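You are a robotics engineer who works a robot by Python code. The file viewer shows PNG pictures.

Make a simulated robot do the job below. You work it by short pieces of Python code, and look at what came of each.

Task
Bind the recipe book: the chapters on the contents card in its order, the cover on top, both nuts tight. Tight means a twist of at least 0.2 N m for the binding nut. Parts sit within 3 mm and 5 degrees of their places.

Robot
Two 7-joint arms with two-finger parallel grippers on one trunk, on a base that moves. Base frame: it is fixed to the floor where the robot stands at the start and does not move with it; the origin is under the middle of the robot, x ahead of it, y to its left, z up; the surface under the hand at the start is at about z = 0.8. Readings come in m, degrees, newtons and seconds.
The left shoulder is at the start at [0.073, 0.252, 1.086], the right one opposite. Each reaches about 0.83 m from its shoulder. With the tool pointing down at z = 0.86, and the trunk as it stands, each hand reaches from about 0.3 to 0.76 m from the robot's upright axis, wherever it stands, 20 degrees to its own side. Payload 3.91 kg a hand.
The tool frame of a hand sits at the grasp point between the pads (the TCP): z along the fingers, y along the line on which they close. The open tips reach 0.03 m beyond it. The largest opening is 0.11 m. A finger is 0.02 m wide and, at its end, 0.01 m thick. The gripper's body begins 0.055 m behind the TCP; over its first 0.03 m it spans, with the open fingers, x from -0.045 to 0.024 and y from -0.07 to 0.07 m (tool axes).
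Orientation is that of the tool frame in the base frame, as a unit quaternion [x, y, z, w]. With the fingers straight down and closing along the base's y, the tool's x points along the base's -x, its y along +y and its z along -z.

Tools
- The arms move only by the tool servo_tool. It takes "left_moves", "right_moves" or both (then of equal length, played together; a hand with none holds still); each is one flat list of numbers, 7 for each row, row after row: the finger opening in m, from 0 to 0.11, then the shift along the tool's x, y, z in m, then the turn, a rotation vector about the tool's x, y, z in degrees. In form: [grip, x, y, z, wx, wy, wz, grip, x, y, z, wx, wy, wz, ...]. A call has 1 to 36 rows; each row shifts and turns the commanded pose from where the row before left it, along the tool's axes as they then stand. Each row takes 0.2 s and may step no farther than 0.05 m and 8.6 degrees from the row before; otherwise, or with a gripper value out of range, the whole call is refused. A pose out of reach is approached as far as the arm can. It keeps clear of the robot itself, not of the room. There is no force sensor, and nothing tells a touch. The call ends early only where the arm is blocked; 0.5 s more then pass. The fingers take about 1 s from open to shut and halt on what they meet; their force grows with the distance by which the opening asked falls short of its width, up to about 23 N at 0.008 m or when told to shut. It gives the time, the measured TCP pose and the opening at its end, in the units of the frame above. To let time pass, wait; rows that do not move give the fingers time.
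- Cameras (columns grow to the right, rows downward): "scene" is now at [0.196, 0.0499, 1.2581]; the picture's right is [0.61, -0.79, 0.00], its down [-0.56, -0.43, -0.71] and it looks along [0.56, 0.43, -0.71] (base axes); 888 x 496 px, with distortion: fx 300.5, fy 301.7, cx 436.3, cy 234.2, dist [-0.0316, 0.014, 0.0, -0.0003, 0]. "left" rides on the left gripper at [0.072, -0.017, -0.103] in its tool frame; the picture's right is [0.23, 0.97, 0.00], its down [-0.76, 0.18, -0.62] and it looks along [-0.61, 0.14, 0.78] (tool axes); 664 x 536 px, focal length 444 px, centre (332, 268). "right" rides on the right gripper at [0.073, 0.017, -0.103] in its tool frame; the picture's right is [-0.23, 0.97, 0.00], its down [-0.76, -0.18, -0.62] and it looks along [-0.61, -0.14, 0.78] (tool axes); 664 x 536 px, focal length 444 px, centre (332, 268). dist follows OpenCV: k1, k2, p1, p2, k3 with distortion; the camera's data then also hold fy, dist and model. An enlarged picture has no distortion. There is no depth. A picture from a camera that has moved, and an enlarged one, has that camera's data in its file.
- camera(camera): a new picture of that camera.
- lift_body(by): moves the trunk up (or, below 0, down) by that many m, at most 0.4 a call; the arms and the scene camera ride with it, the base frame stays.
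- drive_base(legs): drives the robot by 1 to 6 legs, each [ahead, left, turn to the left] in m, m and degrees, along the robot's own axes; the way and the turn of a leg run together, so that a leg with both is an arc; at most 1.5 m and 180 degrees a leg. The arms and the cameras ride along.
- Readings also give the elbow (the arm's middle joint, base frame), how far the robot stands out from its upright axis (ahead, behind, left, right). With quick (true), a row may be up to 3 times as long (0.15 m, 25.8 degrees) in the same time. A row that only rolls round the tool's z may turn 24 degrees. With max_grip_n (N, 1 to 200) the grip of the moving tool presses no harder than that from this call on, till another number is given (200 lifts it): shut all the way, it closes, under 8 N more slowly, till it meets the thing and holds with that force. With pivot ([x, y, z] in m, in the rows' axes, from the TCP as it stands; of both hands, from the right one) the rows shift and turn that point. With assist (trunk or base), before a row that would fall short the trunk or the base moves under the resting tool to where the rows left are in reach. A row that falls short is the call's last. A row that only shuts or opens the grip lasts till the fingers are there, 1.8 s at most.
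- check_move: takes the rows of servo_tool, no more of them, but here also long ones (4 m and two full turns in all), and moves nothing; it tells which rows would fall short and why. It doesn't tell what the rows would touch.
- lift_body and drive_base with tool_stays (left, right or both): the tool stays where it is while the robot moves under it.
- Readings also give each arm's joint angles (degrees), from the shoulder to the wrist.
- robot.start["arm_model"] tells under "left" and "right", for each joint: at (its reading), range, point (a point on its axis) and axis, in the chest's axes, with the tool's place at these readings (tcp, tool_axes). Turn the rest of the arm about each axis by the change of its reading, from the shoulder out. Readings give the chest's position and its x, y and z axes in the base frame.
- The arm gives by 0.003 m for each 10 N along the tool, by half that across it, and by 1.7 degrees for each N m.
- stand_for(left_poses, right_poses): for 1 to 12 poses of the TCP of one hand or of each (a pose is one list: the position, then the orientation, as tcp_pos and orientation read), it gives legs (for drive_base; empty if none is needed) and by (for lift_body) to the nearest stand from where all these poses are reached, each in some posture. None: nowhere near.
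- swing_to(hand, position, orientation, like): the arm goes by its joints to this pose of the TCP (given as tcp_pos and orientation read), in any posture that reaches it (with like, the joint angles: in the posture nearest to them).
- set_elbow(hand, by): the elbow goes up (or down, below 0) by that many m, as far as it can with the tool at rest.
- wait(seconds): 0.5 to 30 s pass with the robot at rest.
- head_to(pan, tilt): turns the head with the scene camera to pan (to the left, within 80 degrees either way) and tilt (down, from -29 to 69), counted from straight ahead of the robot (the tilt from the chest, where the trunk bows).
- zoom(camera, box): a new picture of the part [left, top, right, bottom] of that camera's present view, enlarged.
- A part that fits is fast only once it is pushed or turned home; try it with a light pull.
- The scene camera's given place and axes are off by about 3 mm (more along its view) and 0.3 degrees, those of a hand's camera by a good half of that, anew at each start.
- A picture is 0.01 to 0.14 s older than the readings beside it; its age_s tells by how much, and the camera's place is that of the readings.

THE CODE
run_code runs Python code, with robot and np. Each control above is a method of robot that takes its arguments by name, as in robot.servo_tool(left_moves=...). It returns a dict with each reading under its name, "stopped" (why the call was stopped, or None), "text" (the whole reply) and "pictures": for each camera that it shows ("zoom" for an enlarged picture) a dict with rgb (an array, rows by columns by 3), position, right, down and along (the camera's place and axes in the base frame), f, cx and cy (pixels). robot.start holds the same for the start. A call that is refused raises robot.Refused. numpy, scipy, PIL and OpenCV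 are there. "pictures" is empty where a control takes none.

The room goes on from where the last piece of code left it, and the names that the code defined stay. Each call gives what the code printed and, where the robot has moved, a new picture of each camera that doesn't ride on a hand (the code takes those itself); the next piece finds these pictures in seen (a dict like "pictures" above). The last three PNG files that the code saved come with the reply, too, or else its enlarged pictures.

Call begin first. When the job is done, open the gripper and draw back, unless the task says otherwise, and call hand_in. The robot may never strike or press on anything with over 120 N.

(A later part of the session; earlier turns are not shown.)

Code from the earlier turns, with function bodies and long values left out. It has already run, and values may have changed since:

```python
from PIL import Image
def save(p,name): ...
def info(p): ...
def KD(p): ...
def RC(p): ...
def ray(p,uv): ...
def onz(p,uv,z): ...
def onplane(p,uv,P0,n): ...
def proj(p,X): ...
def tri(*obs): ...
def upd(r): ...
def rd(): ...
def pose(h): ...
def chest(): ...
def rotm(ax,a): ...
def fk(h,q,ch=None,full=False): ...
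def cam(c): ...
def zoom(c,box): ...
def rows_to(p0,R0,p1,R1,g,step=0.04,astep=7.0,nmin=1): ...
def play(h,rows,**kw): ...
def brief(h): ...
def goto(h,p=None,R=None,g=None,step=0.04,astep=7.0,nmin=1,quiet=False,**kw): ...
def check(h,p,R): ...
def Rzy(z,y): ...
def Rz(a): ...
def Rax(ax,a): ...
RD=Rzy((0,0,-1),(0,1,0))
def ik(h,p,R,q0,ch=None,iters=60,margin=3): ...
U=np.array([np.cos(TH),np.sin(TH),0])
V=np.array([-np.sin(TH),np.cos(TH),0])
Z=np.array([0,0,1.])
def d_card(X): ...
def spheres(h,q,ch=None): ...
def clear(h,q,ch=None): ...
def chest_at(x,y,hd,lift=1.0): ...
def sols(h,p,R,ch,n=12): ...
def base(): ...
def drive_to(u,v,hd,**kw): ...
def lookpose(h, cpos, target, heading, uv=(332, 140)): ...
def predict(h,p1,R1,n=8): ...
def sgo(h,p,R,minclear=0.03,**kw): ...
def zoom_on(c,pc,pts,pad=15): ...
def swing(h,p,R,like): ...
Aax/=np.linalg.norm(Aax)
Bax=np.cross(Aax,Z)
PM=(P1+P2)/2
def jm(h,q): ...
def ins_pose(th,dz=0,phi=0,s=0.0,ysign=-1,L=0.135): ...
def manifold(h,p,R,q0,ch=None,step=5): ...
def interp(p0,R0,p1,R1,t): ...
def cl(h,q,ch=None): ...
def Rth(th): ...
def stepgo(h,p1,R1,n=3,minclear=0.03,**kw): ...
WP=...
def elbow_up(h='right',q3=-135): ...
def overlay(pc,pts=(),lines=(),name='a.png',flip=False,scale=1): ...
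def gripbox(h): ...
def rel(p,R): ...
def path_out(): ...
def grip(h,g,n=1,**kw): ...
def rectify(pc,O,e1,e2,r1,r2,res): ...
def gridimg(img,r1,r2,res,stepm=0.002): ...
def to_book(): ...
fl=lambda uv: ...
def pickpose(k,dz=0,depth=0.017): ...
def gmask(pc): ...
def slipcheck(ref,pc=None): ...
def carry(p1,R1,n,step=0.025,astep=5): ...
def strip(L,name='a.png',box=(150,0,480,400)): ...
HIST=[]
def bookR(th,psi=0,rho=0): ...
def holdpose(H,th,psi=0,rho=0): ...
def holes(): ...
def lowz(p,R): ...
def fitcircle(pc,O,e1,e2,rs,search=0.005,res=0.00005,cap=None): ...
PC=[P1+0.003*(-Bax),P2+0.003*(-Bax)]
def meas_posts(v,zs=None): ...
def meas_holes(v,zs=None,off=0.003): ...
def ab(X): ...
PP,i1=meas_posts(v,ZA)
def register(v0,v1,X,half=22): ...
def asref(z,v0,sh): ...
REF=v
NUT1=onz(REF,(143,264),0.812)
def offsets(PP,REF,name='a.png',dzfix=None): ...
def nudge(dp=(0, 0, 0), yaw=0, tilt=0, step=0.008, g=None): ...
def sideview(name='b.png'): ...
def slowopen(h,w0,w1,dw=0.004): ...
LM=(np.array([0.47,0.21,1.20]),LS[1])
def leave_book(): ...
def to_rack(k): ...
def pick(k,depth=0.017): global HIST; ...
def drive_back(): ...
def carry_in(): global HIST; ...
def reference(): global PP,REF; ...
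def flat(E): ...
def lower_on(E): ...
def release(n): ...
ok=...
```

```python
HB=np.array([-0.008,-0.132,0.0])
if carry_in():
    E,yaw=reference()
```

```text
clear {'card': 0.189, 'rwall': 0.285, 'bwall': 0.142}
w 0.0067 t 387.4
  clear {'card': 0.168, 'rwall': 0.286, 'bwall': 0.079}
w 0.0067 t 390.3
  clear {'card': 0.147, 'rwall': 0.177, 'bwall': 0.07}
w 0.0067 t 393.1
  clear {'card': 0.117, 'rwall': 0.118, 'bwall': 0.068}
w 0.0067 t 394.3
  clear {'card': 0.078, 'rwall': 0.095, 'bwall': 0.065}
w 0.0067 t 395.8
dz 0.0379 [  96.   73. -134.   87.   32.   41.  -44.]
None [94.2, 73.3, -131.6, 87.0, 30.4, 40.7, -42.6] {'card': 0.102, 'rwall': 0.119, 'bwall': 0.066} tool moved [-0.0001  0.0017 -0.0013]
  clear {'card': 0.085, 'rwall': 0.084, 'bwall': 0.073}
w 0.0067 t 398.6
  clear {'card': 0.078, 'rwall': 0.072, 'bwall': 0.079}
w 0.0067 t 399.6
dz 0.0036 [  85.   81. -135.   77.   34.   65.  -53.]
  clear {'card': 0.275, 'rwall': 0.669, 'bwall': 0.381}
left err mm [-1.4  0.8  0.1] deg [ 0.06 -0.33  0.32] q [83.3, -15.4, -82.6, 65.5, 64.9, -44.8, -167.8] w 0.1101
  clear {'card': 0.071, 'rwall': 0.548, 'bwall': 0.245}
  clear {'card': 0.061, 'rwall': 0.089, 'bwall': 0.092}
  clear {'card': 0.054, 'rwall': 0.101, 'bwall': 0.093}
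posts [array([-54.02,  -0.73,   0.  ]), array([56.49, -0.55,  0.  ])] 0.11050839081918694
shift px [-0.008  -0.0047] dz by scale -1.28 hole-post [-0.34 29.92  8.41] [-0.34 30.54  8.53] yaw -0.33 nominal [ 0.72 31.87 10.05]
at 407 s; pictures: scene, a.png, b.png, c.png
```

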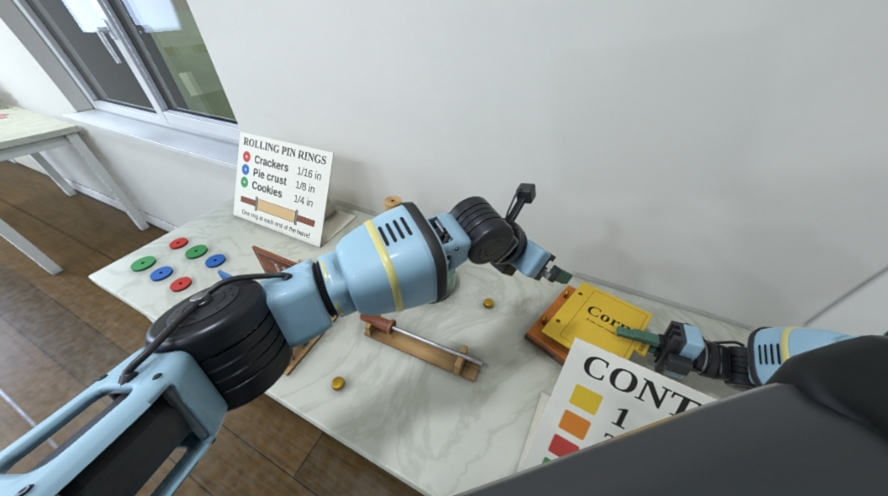

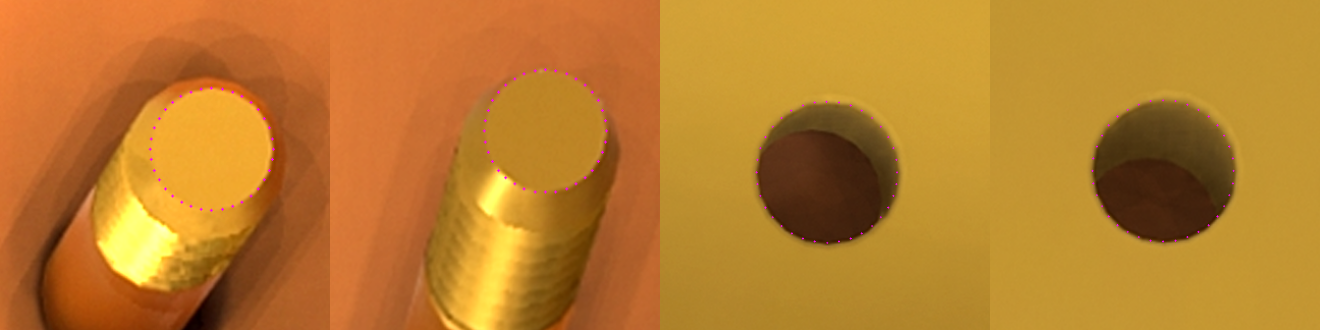

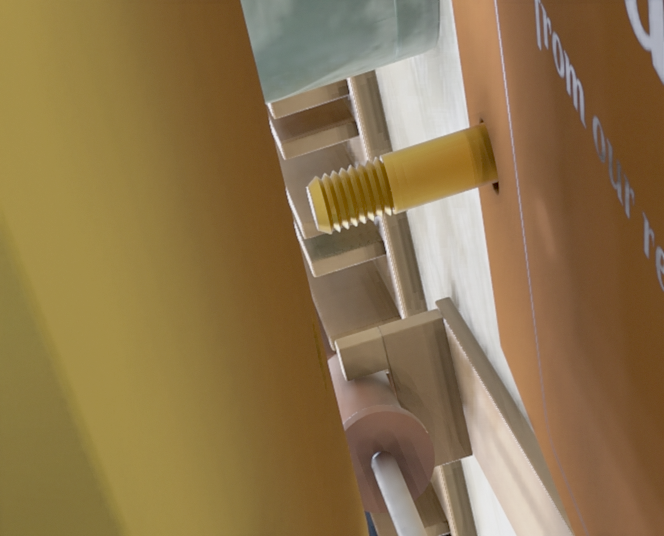

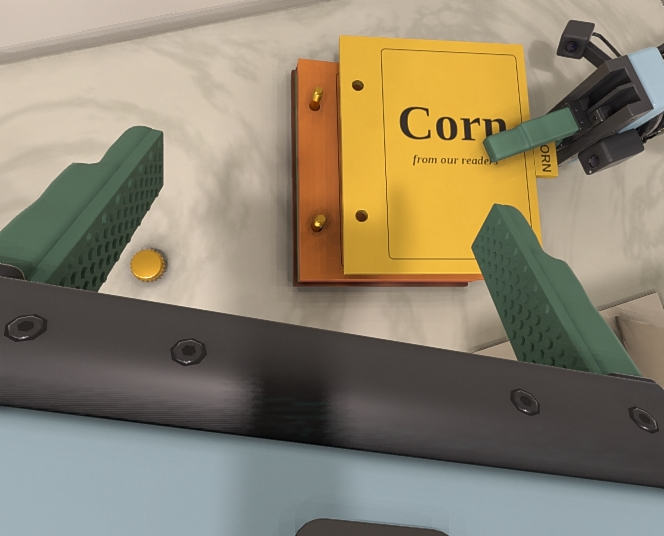

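```python
nudge(-flat(E),yaw=-0.8*yaw)
E,yaw=offsets(PP,REF,dzfix=-0.0015)
nudge(-0.8*flat(E)-(E[2]-0.005)*Z,step=0.002)
E,yaw=offsets(PP,REF,dzfix=-0.0015)
zr=sideview()
```

```text
shift px [-0.0158 -0.0048] dz by scale -1.72 hole-post [-0.08 -0.25  8.1 ] [-0.15 -0.49  8.92] yaw 0.12 nominal [-0.15  0.42 10.18]
shift px [-0.1078 -0.0114] dz by scale -2.34 hole-post [-0.    0.12  5.42] [-0.28 -0.22  6.23] yaw 0.18 nominal [-0.23 -0.37  7.38]
at 409 s; pictures: scene, a.png, b.png
```

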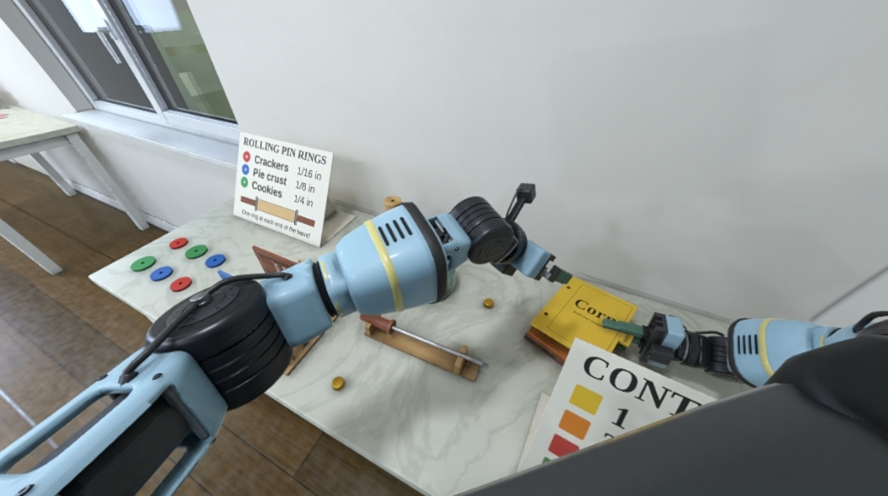

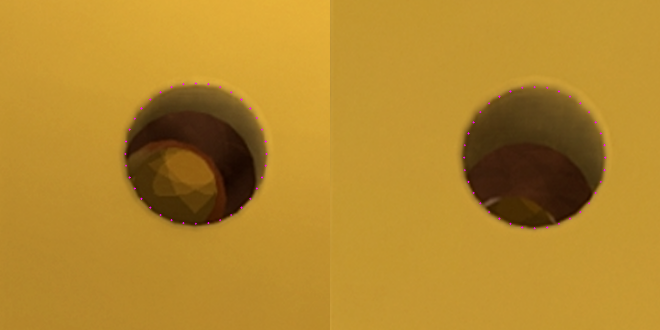

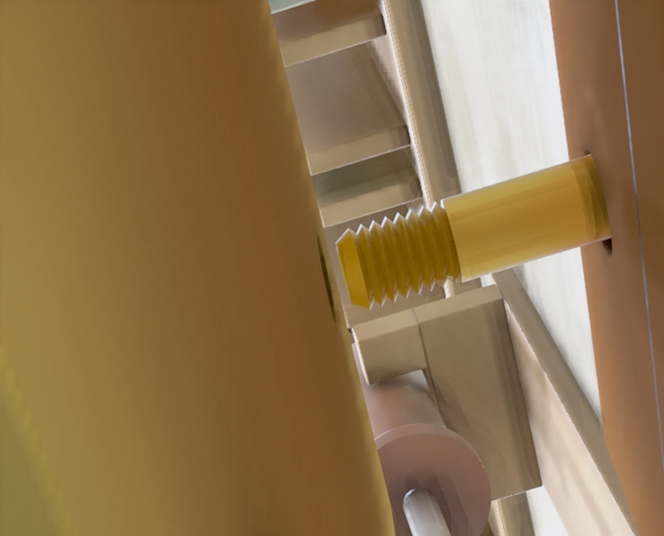

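```python
E=lower_on(E)
if np.linalg.norm(flat(E))<0.0011:
    nudge(-0.005*Z,step=0.002);print(lowz(*pose('right')),ab(holes()[0]-PM))
    nudge(-0.006*Z,tilt=2,step=0.002);print(lowz(*pose('right')),ab(holes()[0]-PM))
zr=sideview()
v=cam('left');save(zoom_on('left',v,[PC[0],PC[1]],pad=30),'c.png');brief('right')
```

```text
0.8108143202160818 [-0.02 -0.29  1.78]
shift px [-0.0181 -0.0546] dz by scale -1.53 hole-post [ 0.05 -0.48 -0.24] [ 0.03 -0.67  0.58] yaw 0.1 nominal [-0.02 -0.29  1.78]
0.8061668355982569 [-0.14 -0.06 -2.89]
0.804942188196581 [  0.07  -1.16 -10.25]
right p [ 0.7603 -0.0901  0.8639] z [-0.2508  0.9595 -0.1283] y [-0.0085 -0.1347 -0.9908] w 0.0067 q [62.0, 69.1, -124.1, 61.2, 45.1, 77.1, -61.8] elb [0.6675, -0.3271, 1.1561]
at 411 s; pictures: scene, a.png, b.png, c.png
```

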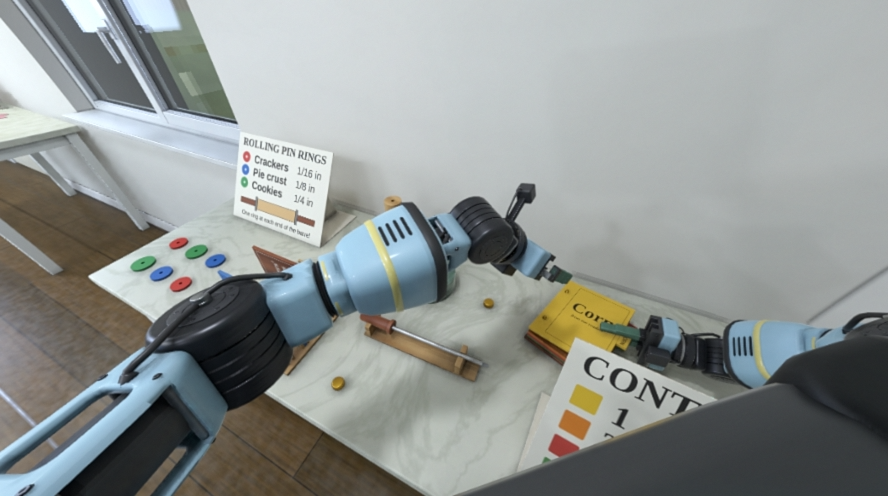

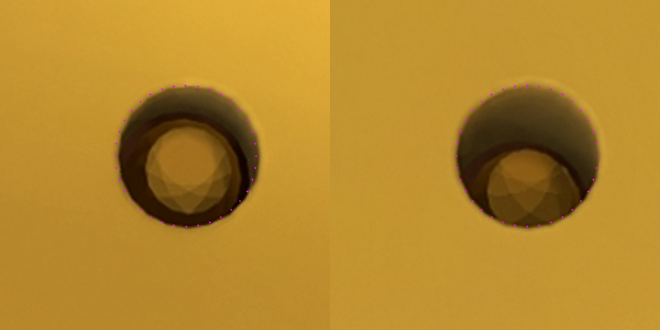

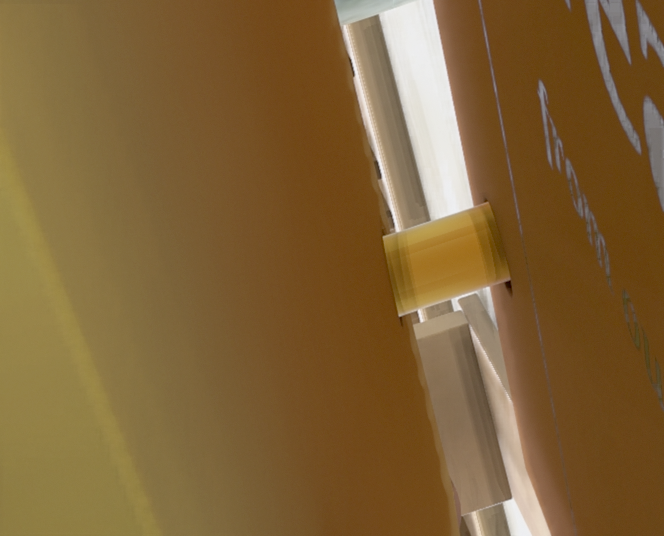

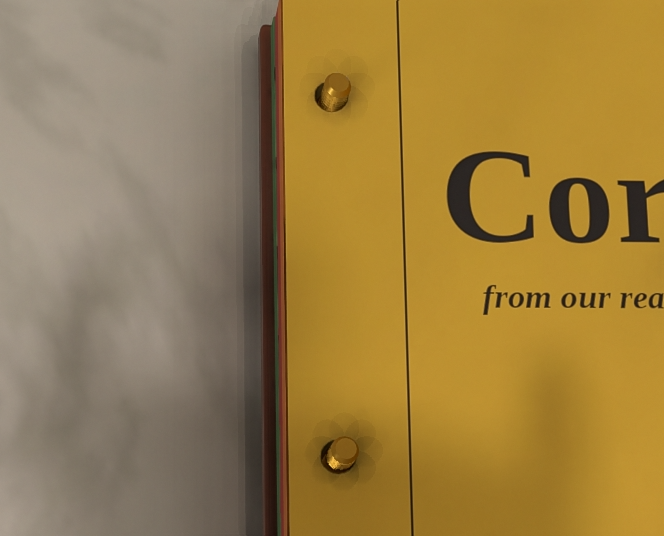

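```python
def release(n,back=0.062):
    p,R=pose('right')
    w=2*(p[2]-0.017-(0.810+0.007*n)-0.005);w=float(np.clip(w,0.014,0.068));print('open to',w)
    slowopen('right',0.007,w)
    a=cam('right')
    elbow_up()
    p,R=pose('right')
    ok=sgo('right',p+back*Bax+0.008*Aax,R,step=0.006,minclear=0.025)
    b=cam('right');Image.fromarray(np.hstack([a['rgb'][:400],b['rgb'][:400]])).save('a.png')
    save(cam('left'),'b.png');return ok
release(3,0.075)
```

```text
open to 0.021799999999999826
dz 0.0046 [  69.   67. -136.   61.   51.   79.  -64.]
None [62.1, 69.2, -124.2, 61.3, 44.8, 76.8, -61.5] {'card': 0.05, 'rwall': 0.12, 'bwall': 0.08} tool moved [ 0.0001  0.     -0.0003]
right err mm [ 0.9 -1.4  1.1] deg [ 0.07  0.08 -0.1 ] q [53.0, 73.0, -120.5, 57.0, 43.6, 85.7, -62.1] w 0.022
  clear {'card': 0.045, 'rwall': 0.06, 'bwall': 0.098}
at 417 s; pictures: scene, a.png, b.png
```

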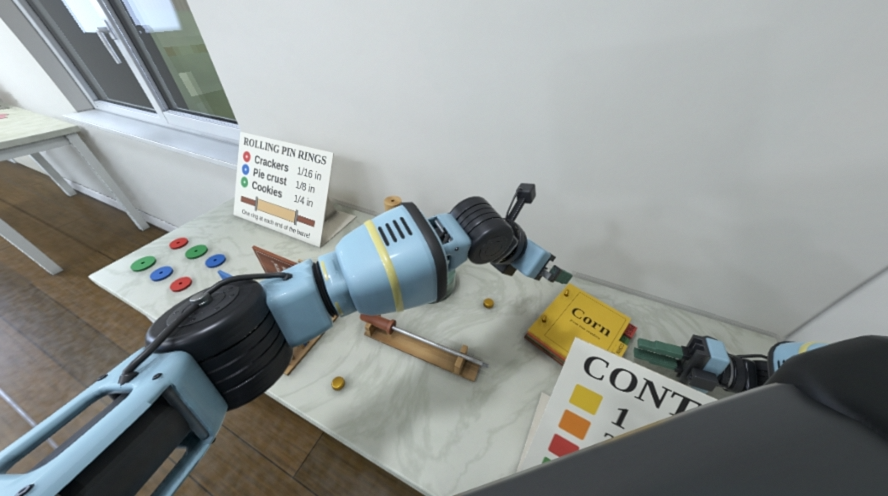

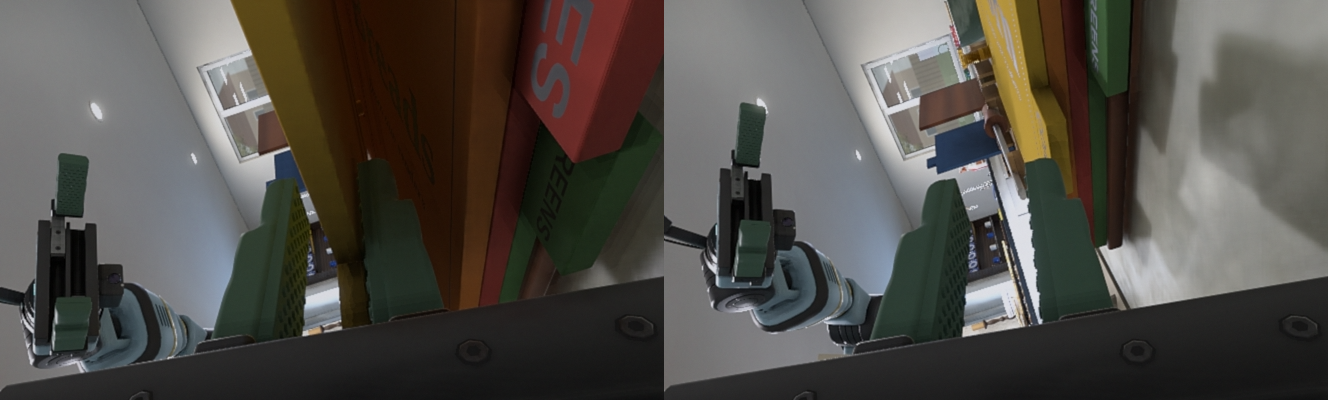

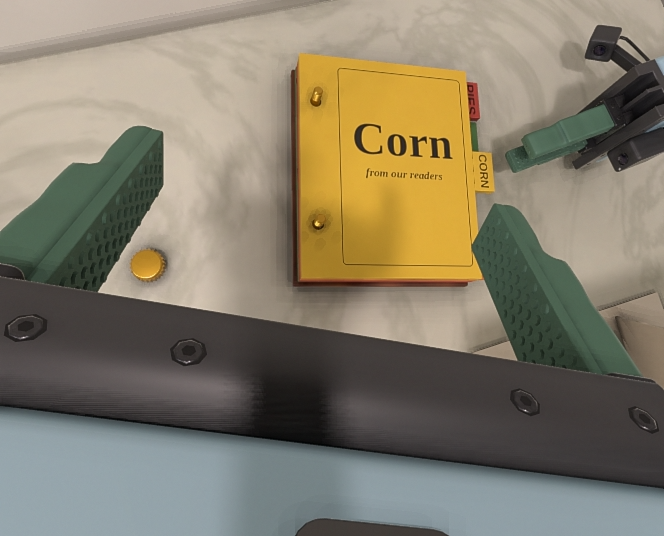

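```python
if leave_book(): to_rack('c')
```

```text
clear {'card': 0.069, 'rwall': 0.061, 'bwall': 0.099}
  clear {'card': 0.277, 'rwall': 0.671, 'bwall': 0.383}
left err mm [ 0.2 -0.2  2.2] deg [ 0.21 -0.2   0.15] q [91.8, 81.5, -55.2, 138.4, 84.6, -66.6, -143.5] w 0.1101
  clear {'card': 0.55, 'rwall': 0.671, 'bwall': 0.674}
  clear {'card': 0.074, 'rwall': 0.069, 'bwall': 0.077}
  clear {'card': 0.079, 'rwall': 0.08, 'bwall': 0.071}
  clear {'card': 0.089, 'rwall': 0.104, 'bwall': 0.068}
  clear {'card': 0.131, 'rwall': 0.13, 'bwall': 0.074}
  clear {'card': 0.145, 'rwall': 0.192, 'bwall': 0.071}
  clear {'card': 0.174, 'rwall': 0.286, 'bwall': 0.082}
  clear {'card': 0.193, 'rwall': 0.286, 'bwall': 0.148}
right p [0.6389 0.1879 1.1207] z [ 0.0848 -0.3291 -0.9405] y [ 0.967   0.2546 -0.0019] w 0.034 q [120.7, 22.7, -122.5, 71.0, -66.0, 95.6, -10.6] elb [0.6171, -0.0478, 1.36]
  clear {'card': 0.207, 'rwall': 0.285, 'bwall': 0.23}
base u,v,hd 0.11349705839295897 0.27696490343750285 54.8 None
  clear {'card': 0.334, 'rwall': 0.696, 'bwall': 0.274}
right err mm [ 1.1 -1.   1.1] deg [-0.04  0.02  0.39] q [116.2, 15.0, -123.3, 91.5, -65.7, 81.7, 14.8] w 0.034
  clear {'card': 0.334, 'rwall': 0.697, 'bwall': 0.269}
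at 438 s; pictures: scene, a.png
```

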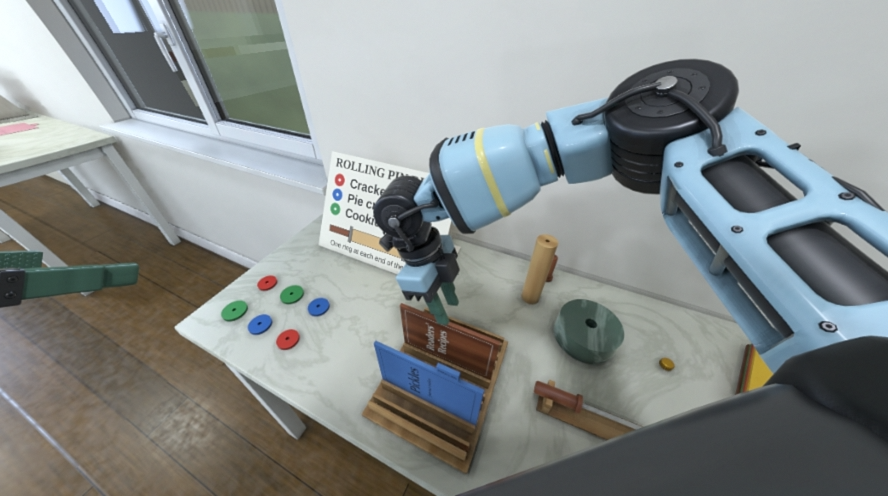

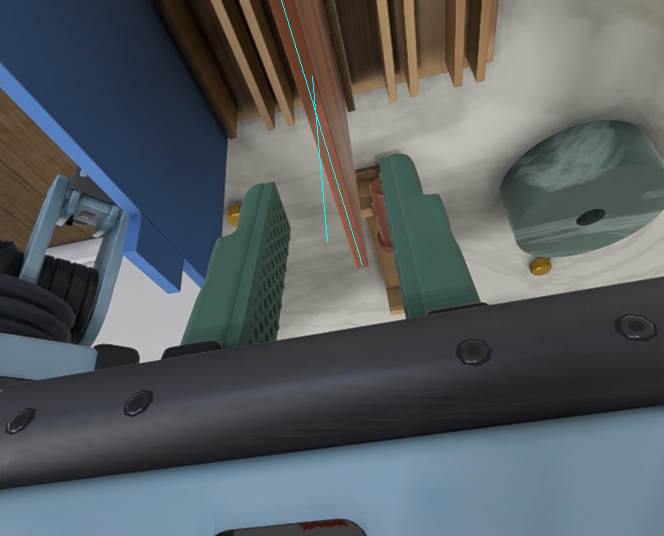

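```python
ok=pick('c',0.017)
if ok:
    p,R=pose('right')
    ok=carry(0.595*U+(p@V)*V+p[2]*Z,R,1) and drive_back()
strip(HIST)
```

```text
right err mm [-0.8 -0.8  0.6] deg [-0.03 -0.07 -0.08] q [108.1, 12.6, -126.1, 87.7, -70.8, 76.2, 16.0] w 0.0258
width 0.007
grip pose rel. top -0.0005489891657100324 0.009302801043970948 -0.01639999999999997
  clear {'card': 0.332, 'rwall': 0.695, 'bwall': 0.283}
w 0.007 t 445.0
  clear {'card': 0.332, 'rwall': 0.695, 'bwall': 0.22}
w 0.007 t 446.3
base u,v,hd 0.11249464095927503 0.13600535193676683 54.7 None
w 0.007
base u,v,hd 0.11745822772916173 0.007540871217862247 54.9 None
w 0.007
base u,v,hd 0.11730425809939715 -0.13136681861014227 54.9 None
w 0.007
at 452 s; pictures: scene, a.png
```

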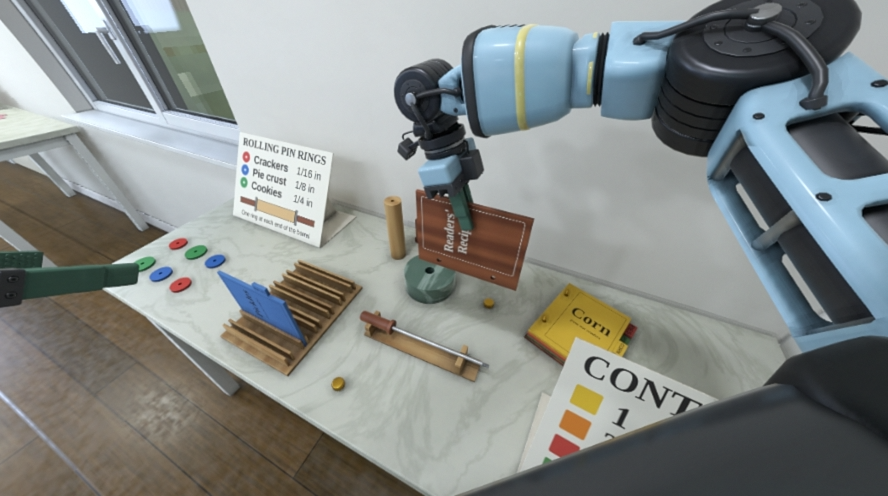

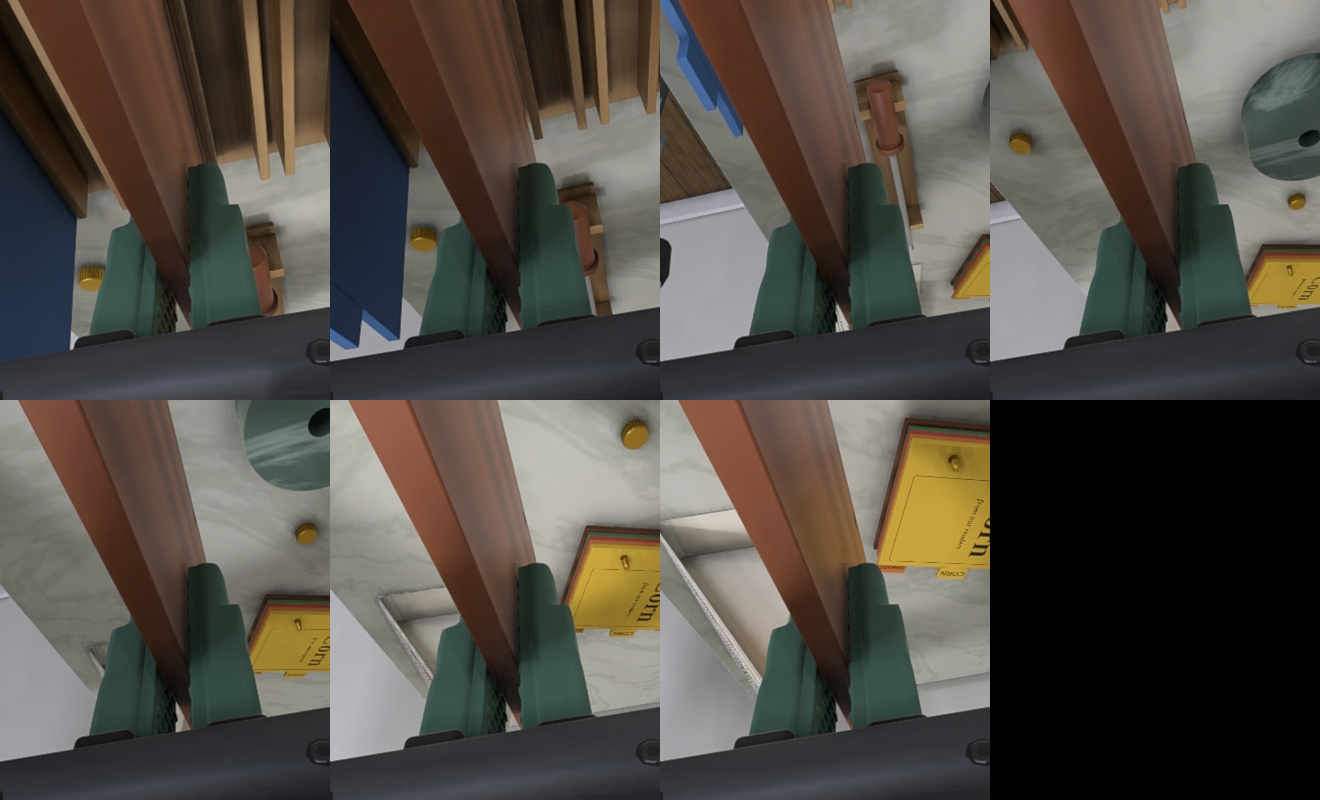

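```python
HB=np.array([-0.008,-0.128,0.0])
if carry_in():
    E,yaw=reference()
```

```text
clear {'card': 0.191, 'rwall': 0.286, 'bwall': 0.143}
w 0.007 t 454.2
  clear {'card': 0.168, 'rwall': 0.286, 'bwall': 0.081}
w 0.007 t 457.1
  clear {'card': 0.146, 'rwall': 0.175, 'bwall': 0.07}
w 0.007 t 459.9
  clear {'card': 0.116, 'rwall': 0.116, 'bwall': 0.069}
w 0.007 t 461.2
  clear {'card': 0.079, 'rwall': 0.095, 'bwall': 0.064}
w 0.007 t 462.4
dz 0.0385 [  98.   73. -136.   87.   31.   41.  -43.]
None [95.9, 73.5, -132.9, 86.8, 29.9, 41.4, -41.8] {'card': 0.103, 'rwall': 0.117, 'bwall': 0.064} tool moved [-0.0001  0.      0.0004]
  clear {'card': 0.083, 'rwall': 0.086, 'bwall': 0.07}
w 0.007 t 465.2
  clear {'card': 0.076, 'rwall': 0.072, 'bwall': 0.08}
w 0.007 t 466.1
dz 0.0055 [  85.   81. -136.   77.   34.   65.  -54.]
None [74.3, 82.1, -122.0, 77.0, 30.5, 63.6, -51.5] {'card': 0.076, 'rwall': 0.072, 'bwall': 0.079} tool moved [ 0.0002  0.001  -0.0009]
  clear {'card': 0.275, 'rwall': 0.672, 'bwall': 0.383}
left err mm [0.5 0.5 0.8] deg [0.   0.08 0.02] q [84.3, -15.5, -83.2, 65.3, 65.9, -44.8, -167.6] w 0.1101
  clear {'card': 0.071, 'rwall': 0.548, 'bwall': 0.245}
  clear {'card': 0.058, 'rwall': 0.087, 'bwall': 0.092}
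  clear {'card': 0.05, 'rwall': 0.102, 'bwall': 0.091}
posts [array([-53.47,   0.62,   0.  ]), array([57.14,  0.93,  0.  ])] 0.1106086590954666
shift px [ 0.0033 -0.0048] dz by scale 0.12 hole-post [ 0.55 29.06  6.09] [ 1.03 29.36  5.77] yaw -0.16 nominal [ 0.13 28.29  7.09]
at 474 s; pictures: scene, a.png, b.png, c.png
```

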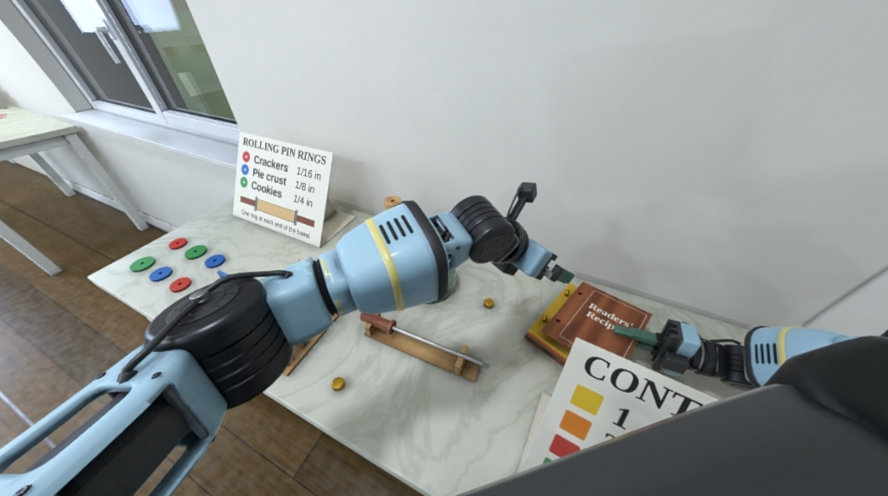

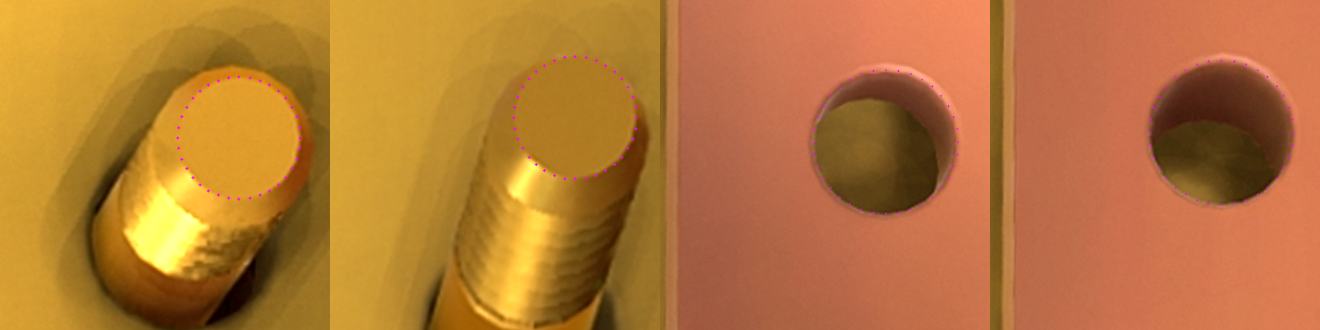

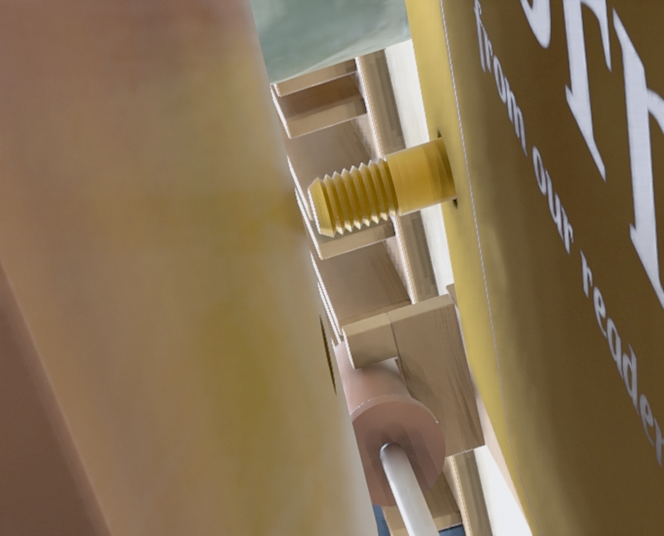

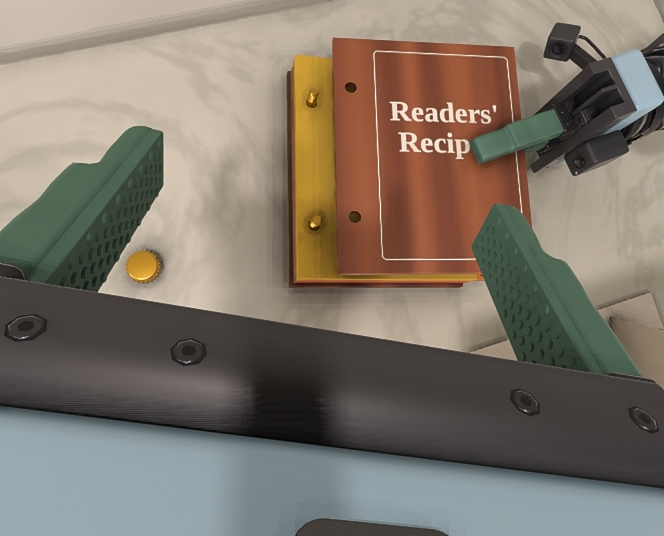

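```python
nudge(0.003*Z)
nudge(-flat(E))
E,yaw=offsets(PP,REF,dzfix=-0.0012)
nudge(-0.8*flat(E)-(E[2]-0.005)*Z,step=0.002)
E,yaw=offsets(PP,REF,dzfix=-0.0012)
zr=sideview()
```

```text
shift px [ 0.0856 -0.0696] dz by scale -1.93 hole-post [-1.98 -0.12 12.12] [-2.23 -0.81 11.04] yaw 0.36 nominal [-1.66 -1.56 12.62]
shift px [ 0.0176 -0.0142] dz by scale -1.15 hole-post [-0.33  0.64  4.28] [-0.32 -0.02  3.13] yaw 0.34 nominal [-0.66 -0.59  4.77]
at 476 s; pictures: scene, a.png, b.png
```

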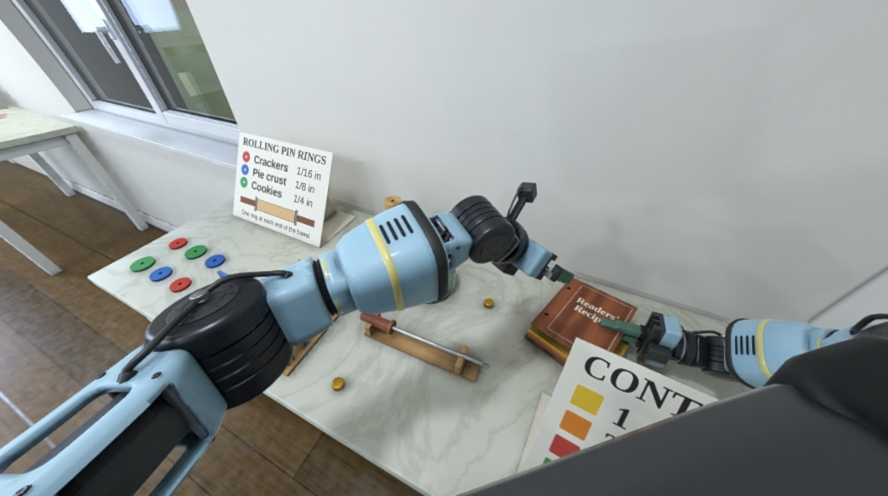

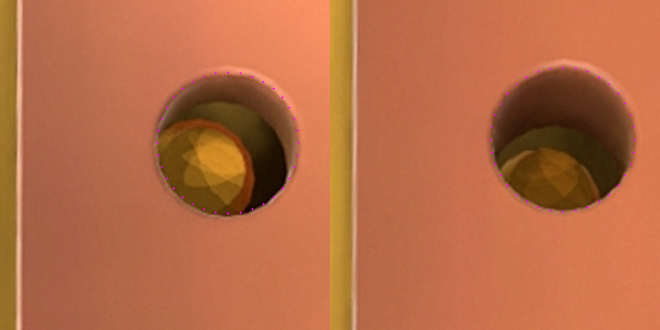

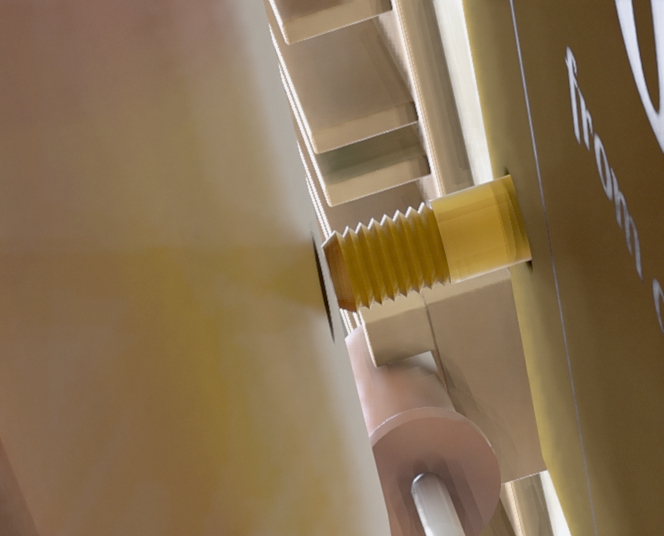

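```python
E=lower_on(E-0.0004*Aax)
if np.linalg.norm(flat(E))<0.0011:
    nudge(-0.005*Z,step=0.002);print(lowz(*pose('right')),ab(holes()[0]-PM))
    nudge(-0.004*Z,tilt=1.5,step=0.002);print(lowz(*pose('right')),ab(holes()[0]-PM))
zr=sideview()
v=cam('left');save(zoom_on('left',v,[PC[0],PC[1]],pad=30),'c.png');brief('right')
```

```text
0.8106568047473515 [-0.05 -0.55  2.97]
shift px [ 0.0367 -0.0408] dz by scale -1.76 hole-post [-0.49  0.17  2.13] [-0.59 -0.29  1.  ] yaw 0.24 nominal [-0.05 -0.55  2.97]
0.8055598514006894 [ 0.62 -0.61 -2.41]
0.8075553480746931 [ 0.8  -0.72 -5.41]
right p [ 0.7618 -0.0868  0.8673] z [-0.254   0.9599 -0.1188] y [-0.0178 -0.1275 -0.9917] w 0.007 q [60.3, 69.2, -120.5, 60.7, 43.5, 77.1, -60.2] elb [0.6651, -0.3238, 1.1556]
at 478 s; pictures: scene, a.png, b.png, c.png
```

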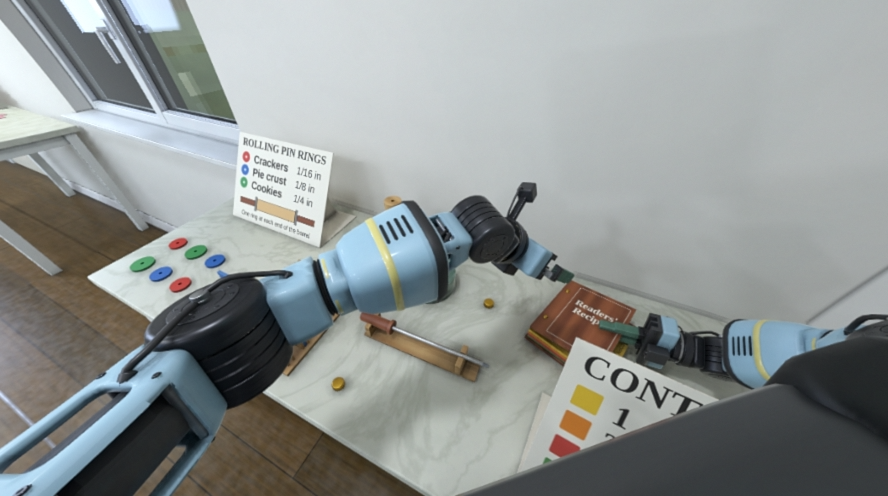

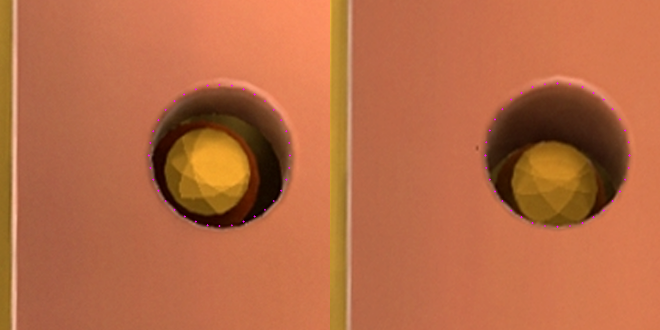

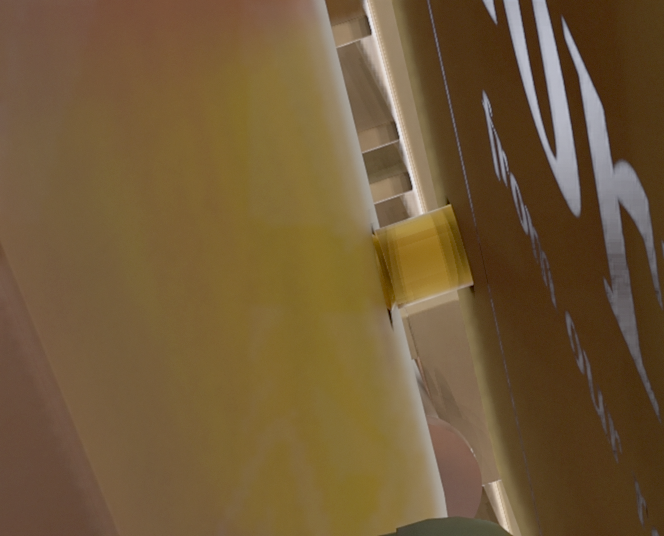

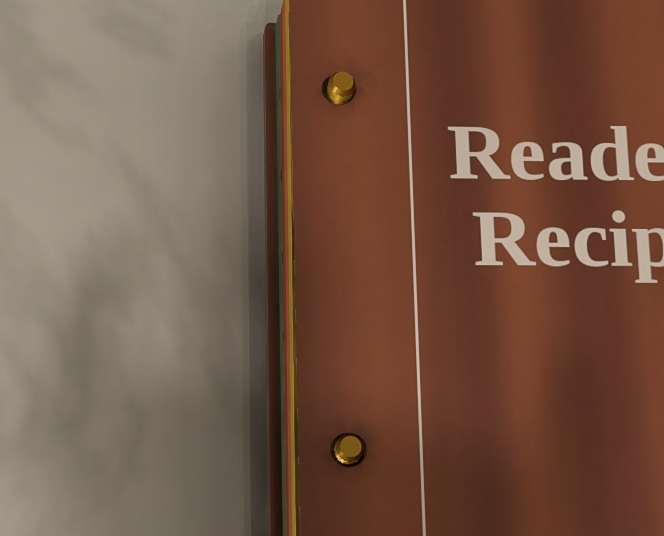

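```python
nudge(-0.002*Z,step=0.002)
release(4,0.064)
```

```text
open to 0.014
dz 0.0061 [  67.   66. -134.   60.   51.   81.  -63.]
None [59.7, 68.7, -120.4, 59.9, 43.8, 77.5, -60.4] {'card': 0.044, 'rwall': 0.121, 'bwall': 0.08} tool moved [0. 0. 0.]
right err mm [-1.9 -0.1  0.7] deg [-0.03  0.24 -0.09] q [53.5, 72.2, -118.8, 56.7, 43.3, 85.3, -61.1] w 0.014
  clear {'card': 0.042, 'rwall': 0.072, 'bwall': 0.093}
at 484 s; pictures: scene, a.png, b.png
```

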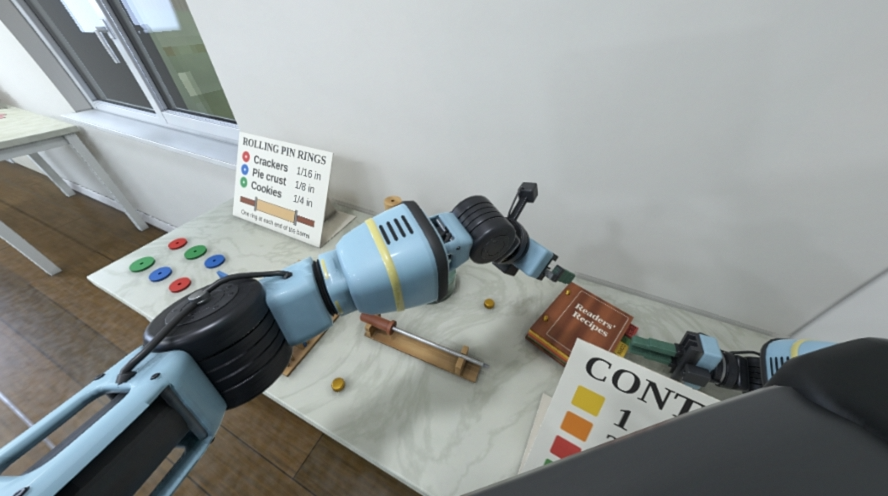

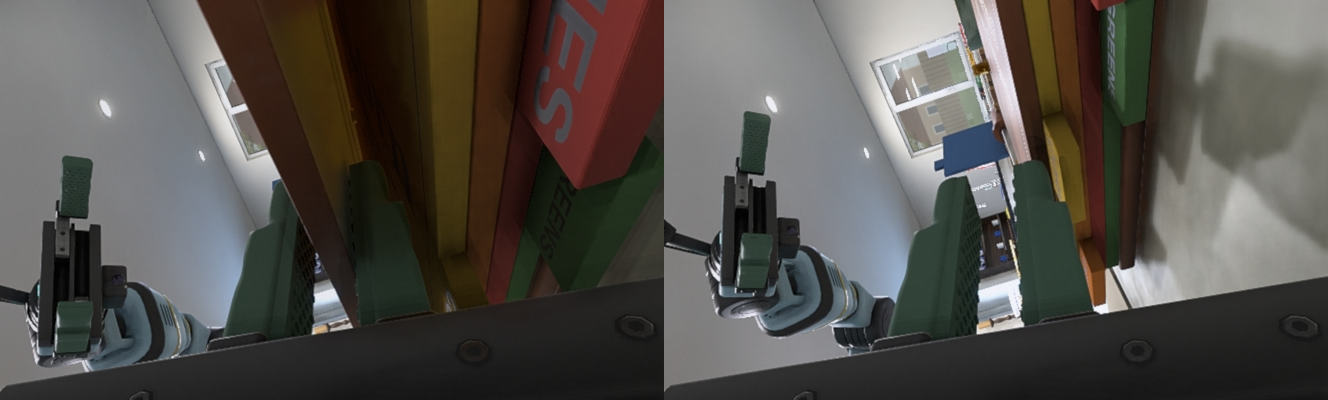

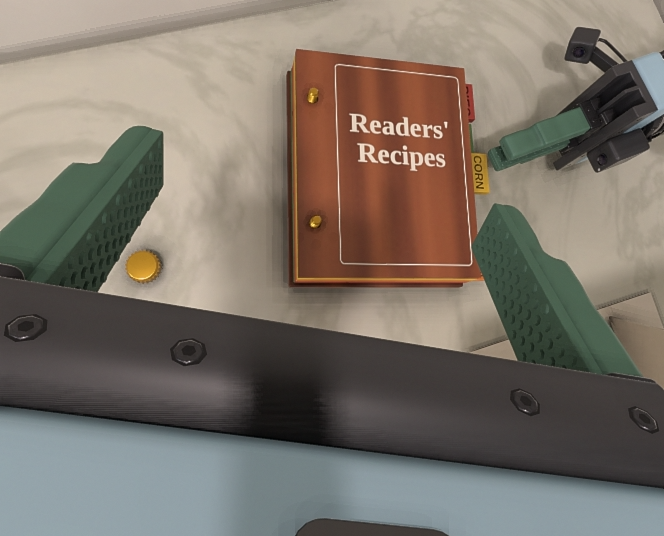

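```python
NV0=cam('left');NZ0=zoom_on('left',NV0,[NUT1],pad=40);save(NZ0,'a.png')
PP,i1=meas_posts(NV0);print([ab(X-PM) for X in PP])
print('wall',[onz(NV0,uv,0.8)@U for uv in[(20,70),(150,42),(300,10)]])
p,R=pose('right')
sgo('right',p+0.045*Z,R,g=0.05,quiet=True,minclear=0.025)
sgo('right',*WP[3],quiet=True)
v=cam('right');NZ1=zoom_on('right',v,[NUT1],pad=45);save(NZ1,'b.png')
sgo('left',*LM,quiet=True)
path_out()
```

```text
[array([-53.34,   0.78,   0.  ]), array([57.27,  0.97,  0.  ])]
wall [np.float64(0.9146882389047605), np.float64(0.9161022617530559), np.float64(0.9176990485989445)]
  clear {'card': 0.066, 'rwall': 0.07, 'bwall': 0.093}
  clear {'card': 0.073, 'rwall': 0.067, 'bwall': 0.079}
  clear {'card': 0.278, 'rwall': 0.671, 'bwall': 0.384}
  clear {'card': 0.073, 'rwall': 0.067, 'bwall': 0.081}
  clear {'card': 0.077, 'rwall': 0.078, 'bwall': 0.074}
  clear {'card': 0.089, 'rwall': 0.104, 'bwall': 0.067}
  clear {'card': 0.132, 'rwall': 0.13, 'bwall': 0.07}
  clear {'card': 0.144, 'rwall': 0.193, 'bwall': 0.073}
  clear {'card': 0.173, 'rwall': 0.288, 'bwall': 0.084}
  clear {'card': 0.196, 'rwall': 0.286, 'bwall': 0.147}
right p [0.6423 0.1887 1.1199] z [ 0.0848 -0.3291 -0.9405] y [ 0.967   0.2546 -0.0019] w 0.0499 q [119.8, 22.5, -122.4, 69.8, -66.3, 95.8, -11.6] elb [0.6158, -0.0516, 1.3575]
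at 496 s; pictures: scene, a.png, b.png
```

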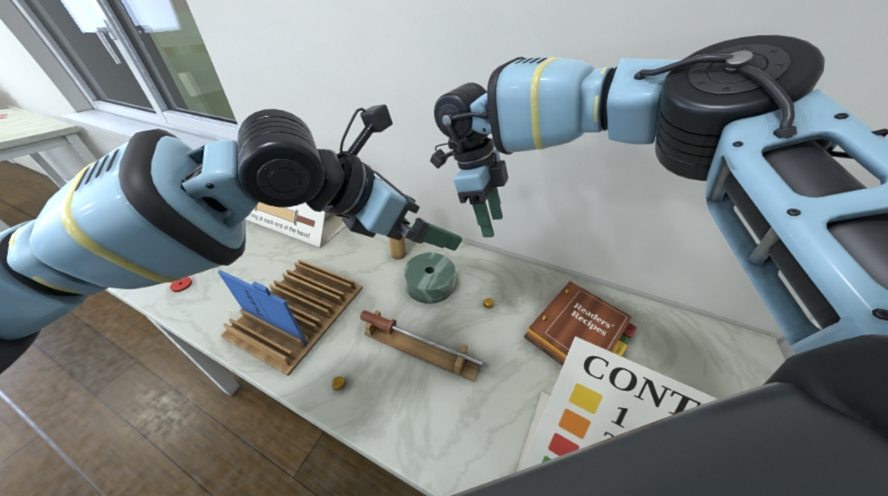

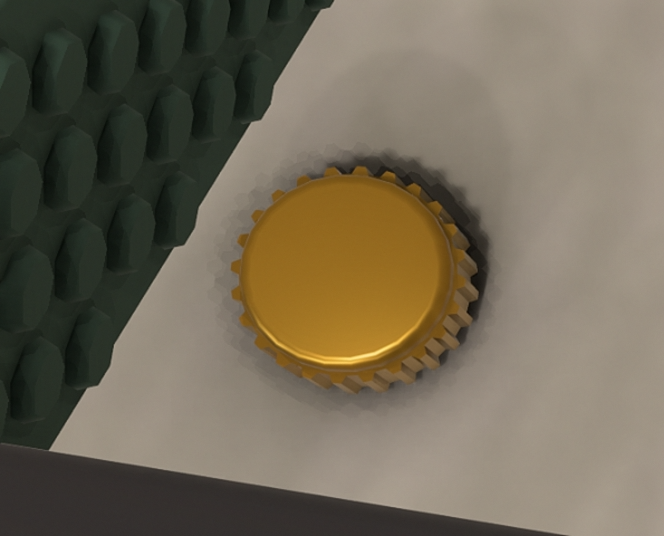

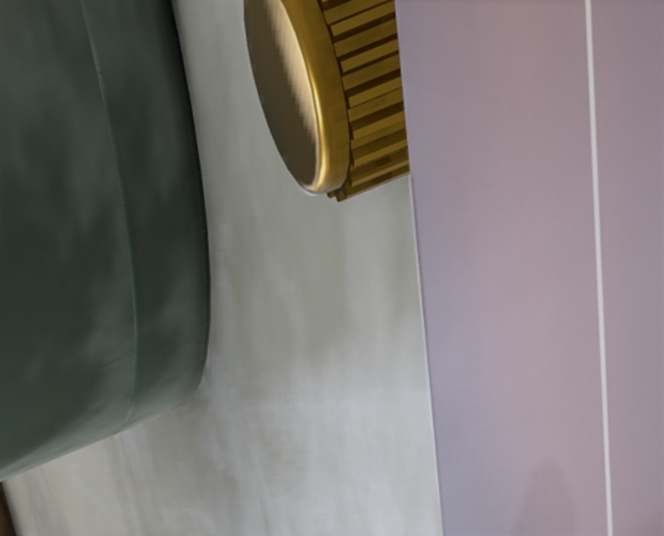

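```python
def Rdown(hx): return Rz(hx-180)@RD   # tool x along heading hx
N1=np.array([0.6942,0.1849,0.0])
LV=lookpose('left',np.array((0.47,0.27,1.07)),np.array([0.74,0.08,0.85]),145,uv=(332,170));print(LV,predict('left',*LV),check('left',*LV))
ok=sgo('right',N1+[0,0,1.02],Rdown(150),g=0.06) and sgo('right',N1+[0,0,0.90],Rdown(225))
v=cam('right');NV1=v;NZ1=zoom_on('right',v,[N1+0.81*Z],pad=55);save(NZ1,'a.png');save(v,'b.png')
```

```text
(array([0.5438, 0.2112, 0.9834]), array([[ 0.0944, -0.505 ,  0.858 ],
       [-0.1169, -0.8615, -0.4942],
       [ 0.9887, -0.0536, -0.1403]])) (array([ 108.,   19., -110.,  100.,   90.,  -11., -172.]), {'card': 0.229, 'rwall': 0.671, 'bwall': 0.355, 'fail': np.float64(0.375)}) left hand would fall short: row 3, 4 (row 3: joint 7 at its end (1 is at the shoulder); short by 0.02 m and 3.0 degrees; another posture of the arm reaches the last pose; with assist the robot looks for a place from which the rows are in reach)
right err mm [-0.7  0.9 -0.1] deg [-0.14 -0.08 -0.02] q [109.8, 36.6, -118.1, 76.0, -75.4, 72.2, -60.2] w 0.0601
  clear {'card': 0.159, 'rwall': 0.287, 'bwall': 0.103}
right err mm [-0.5  0.3  0. ] deg [-0.19  0.17  0.18] q [94.8, 33.3, -115.6, 67.9, -81.9, 63.6, -137.0] w 0.0601
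  clear {'card': 0.113, 'rwall': 0.287, 'bwall': 0.11}
at 501 s; pictures: scene, a.png, b.png
```

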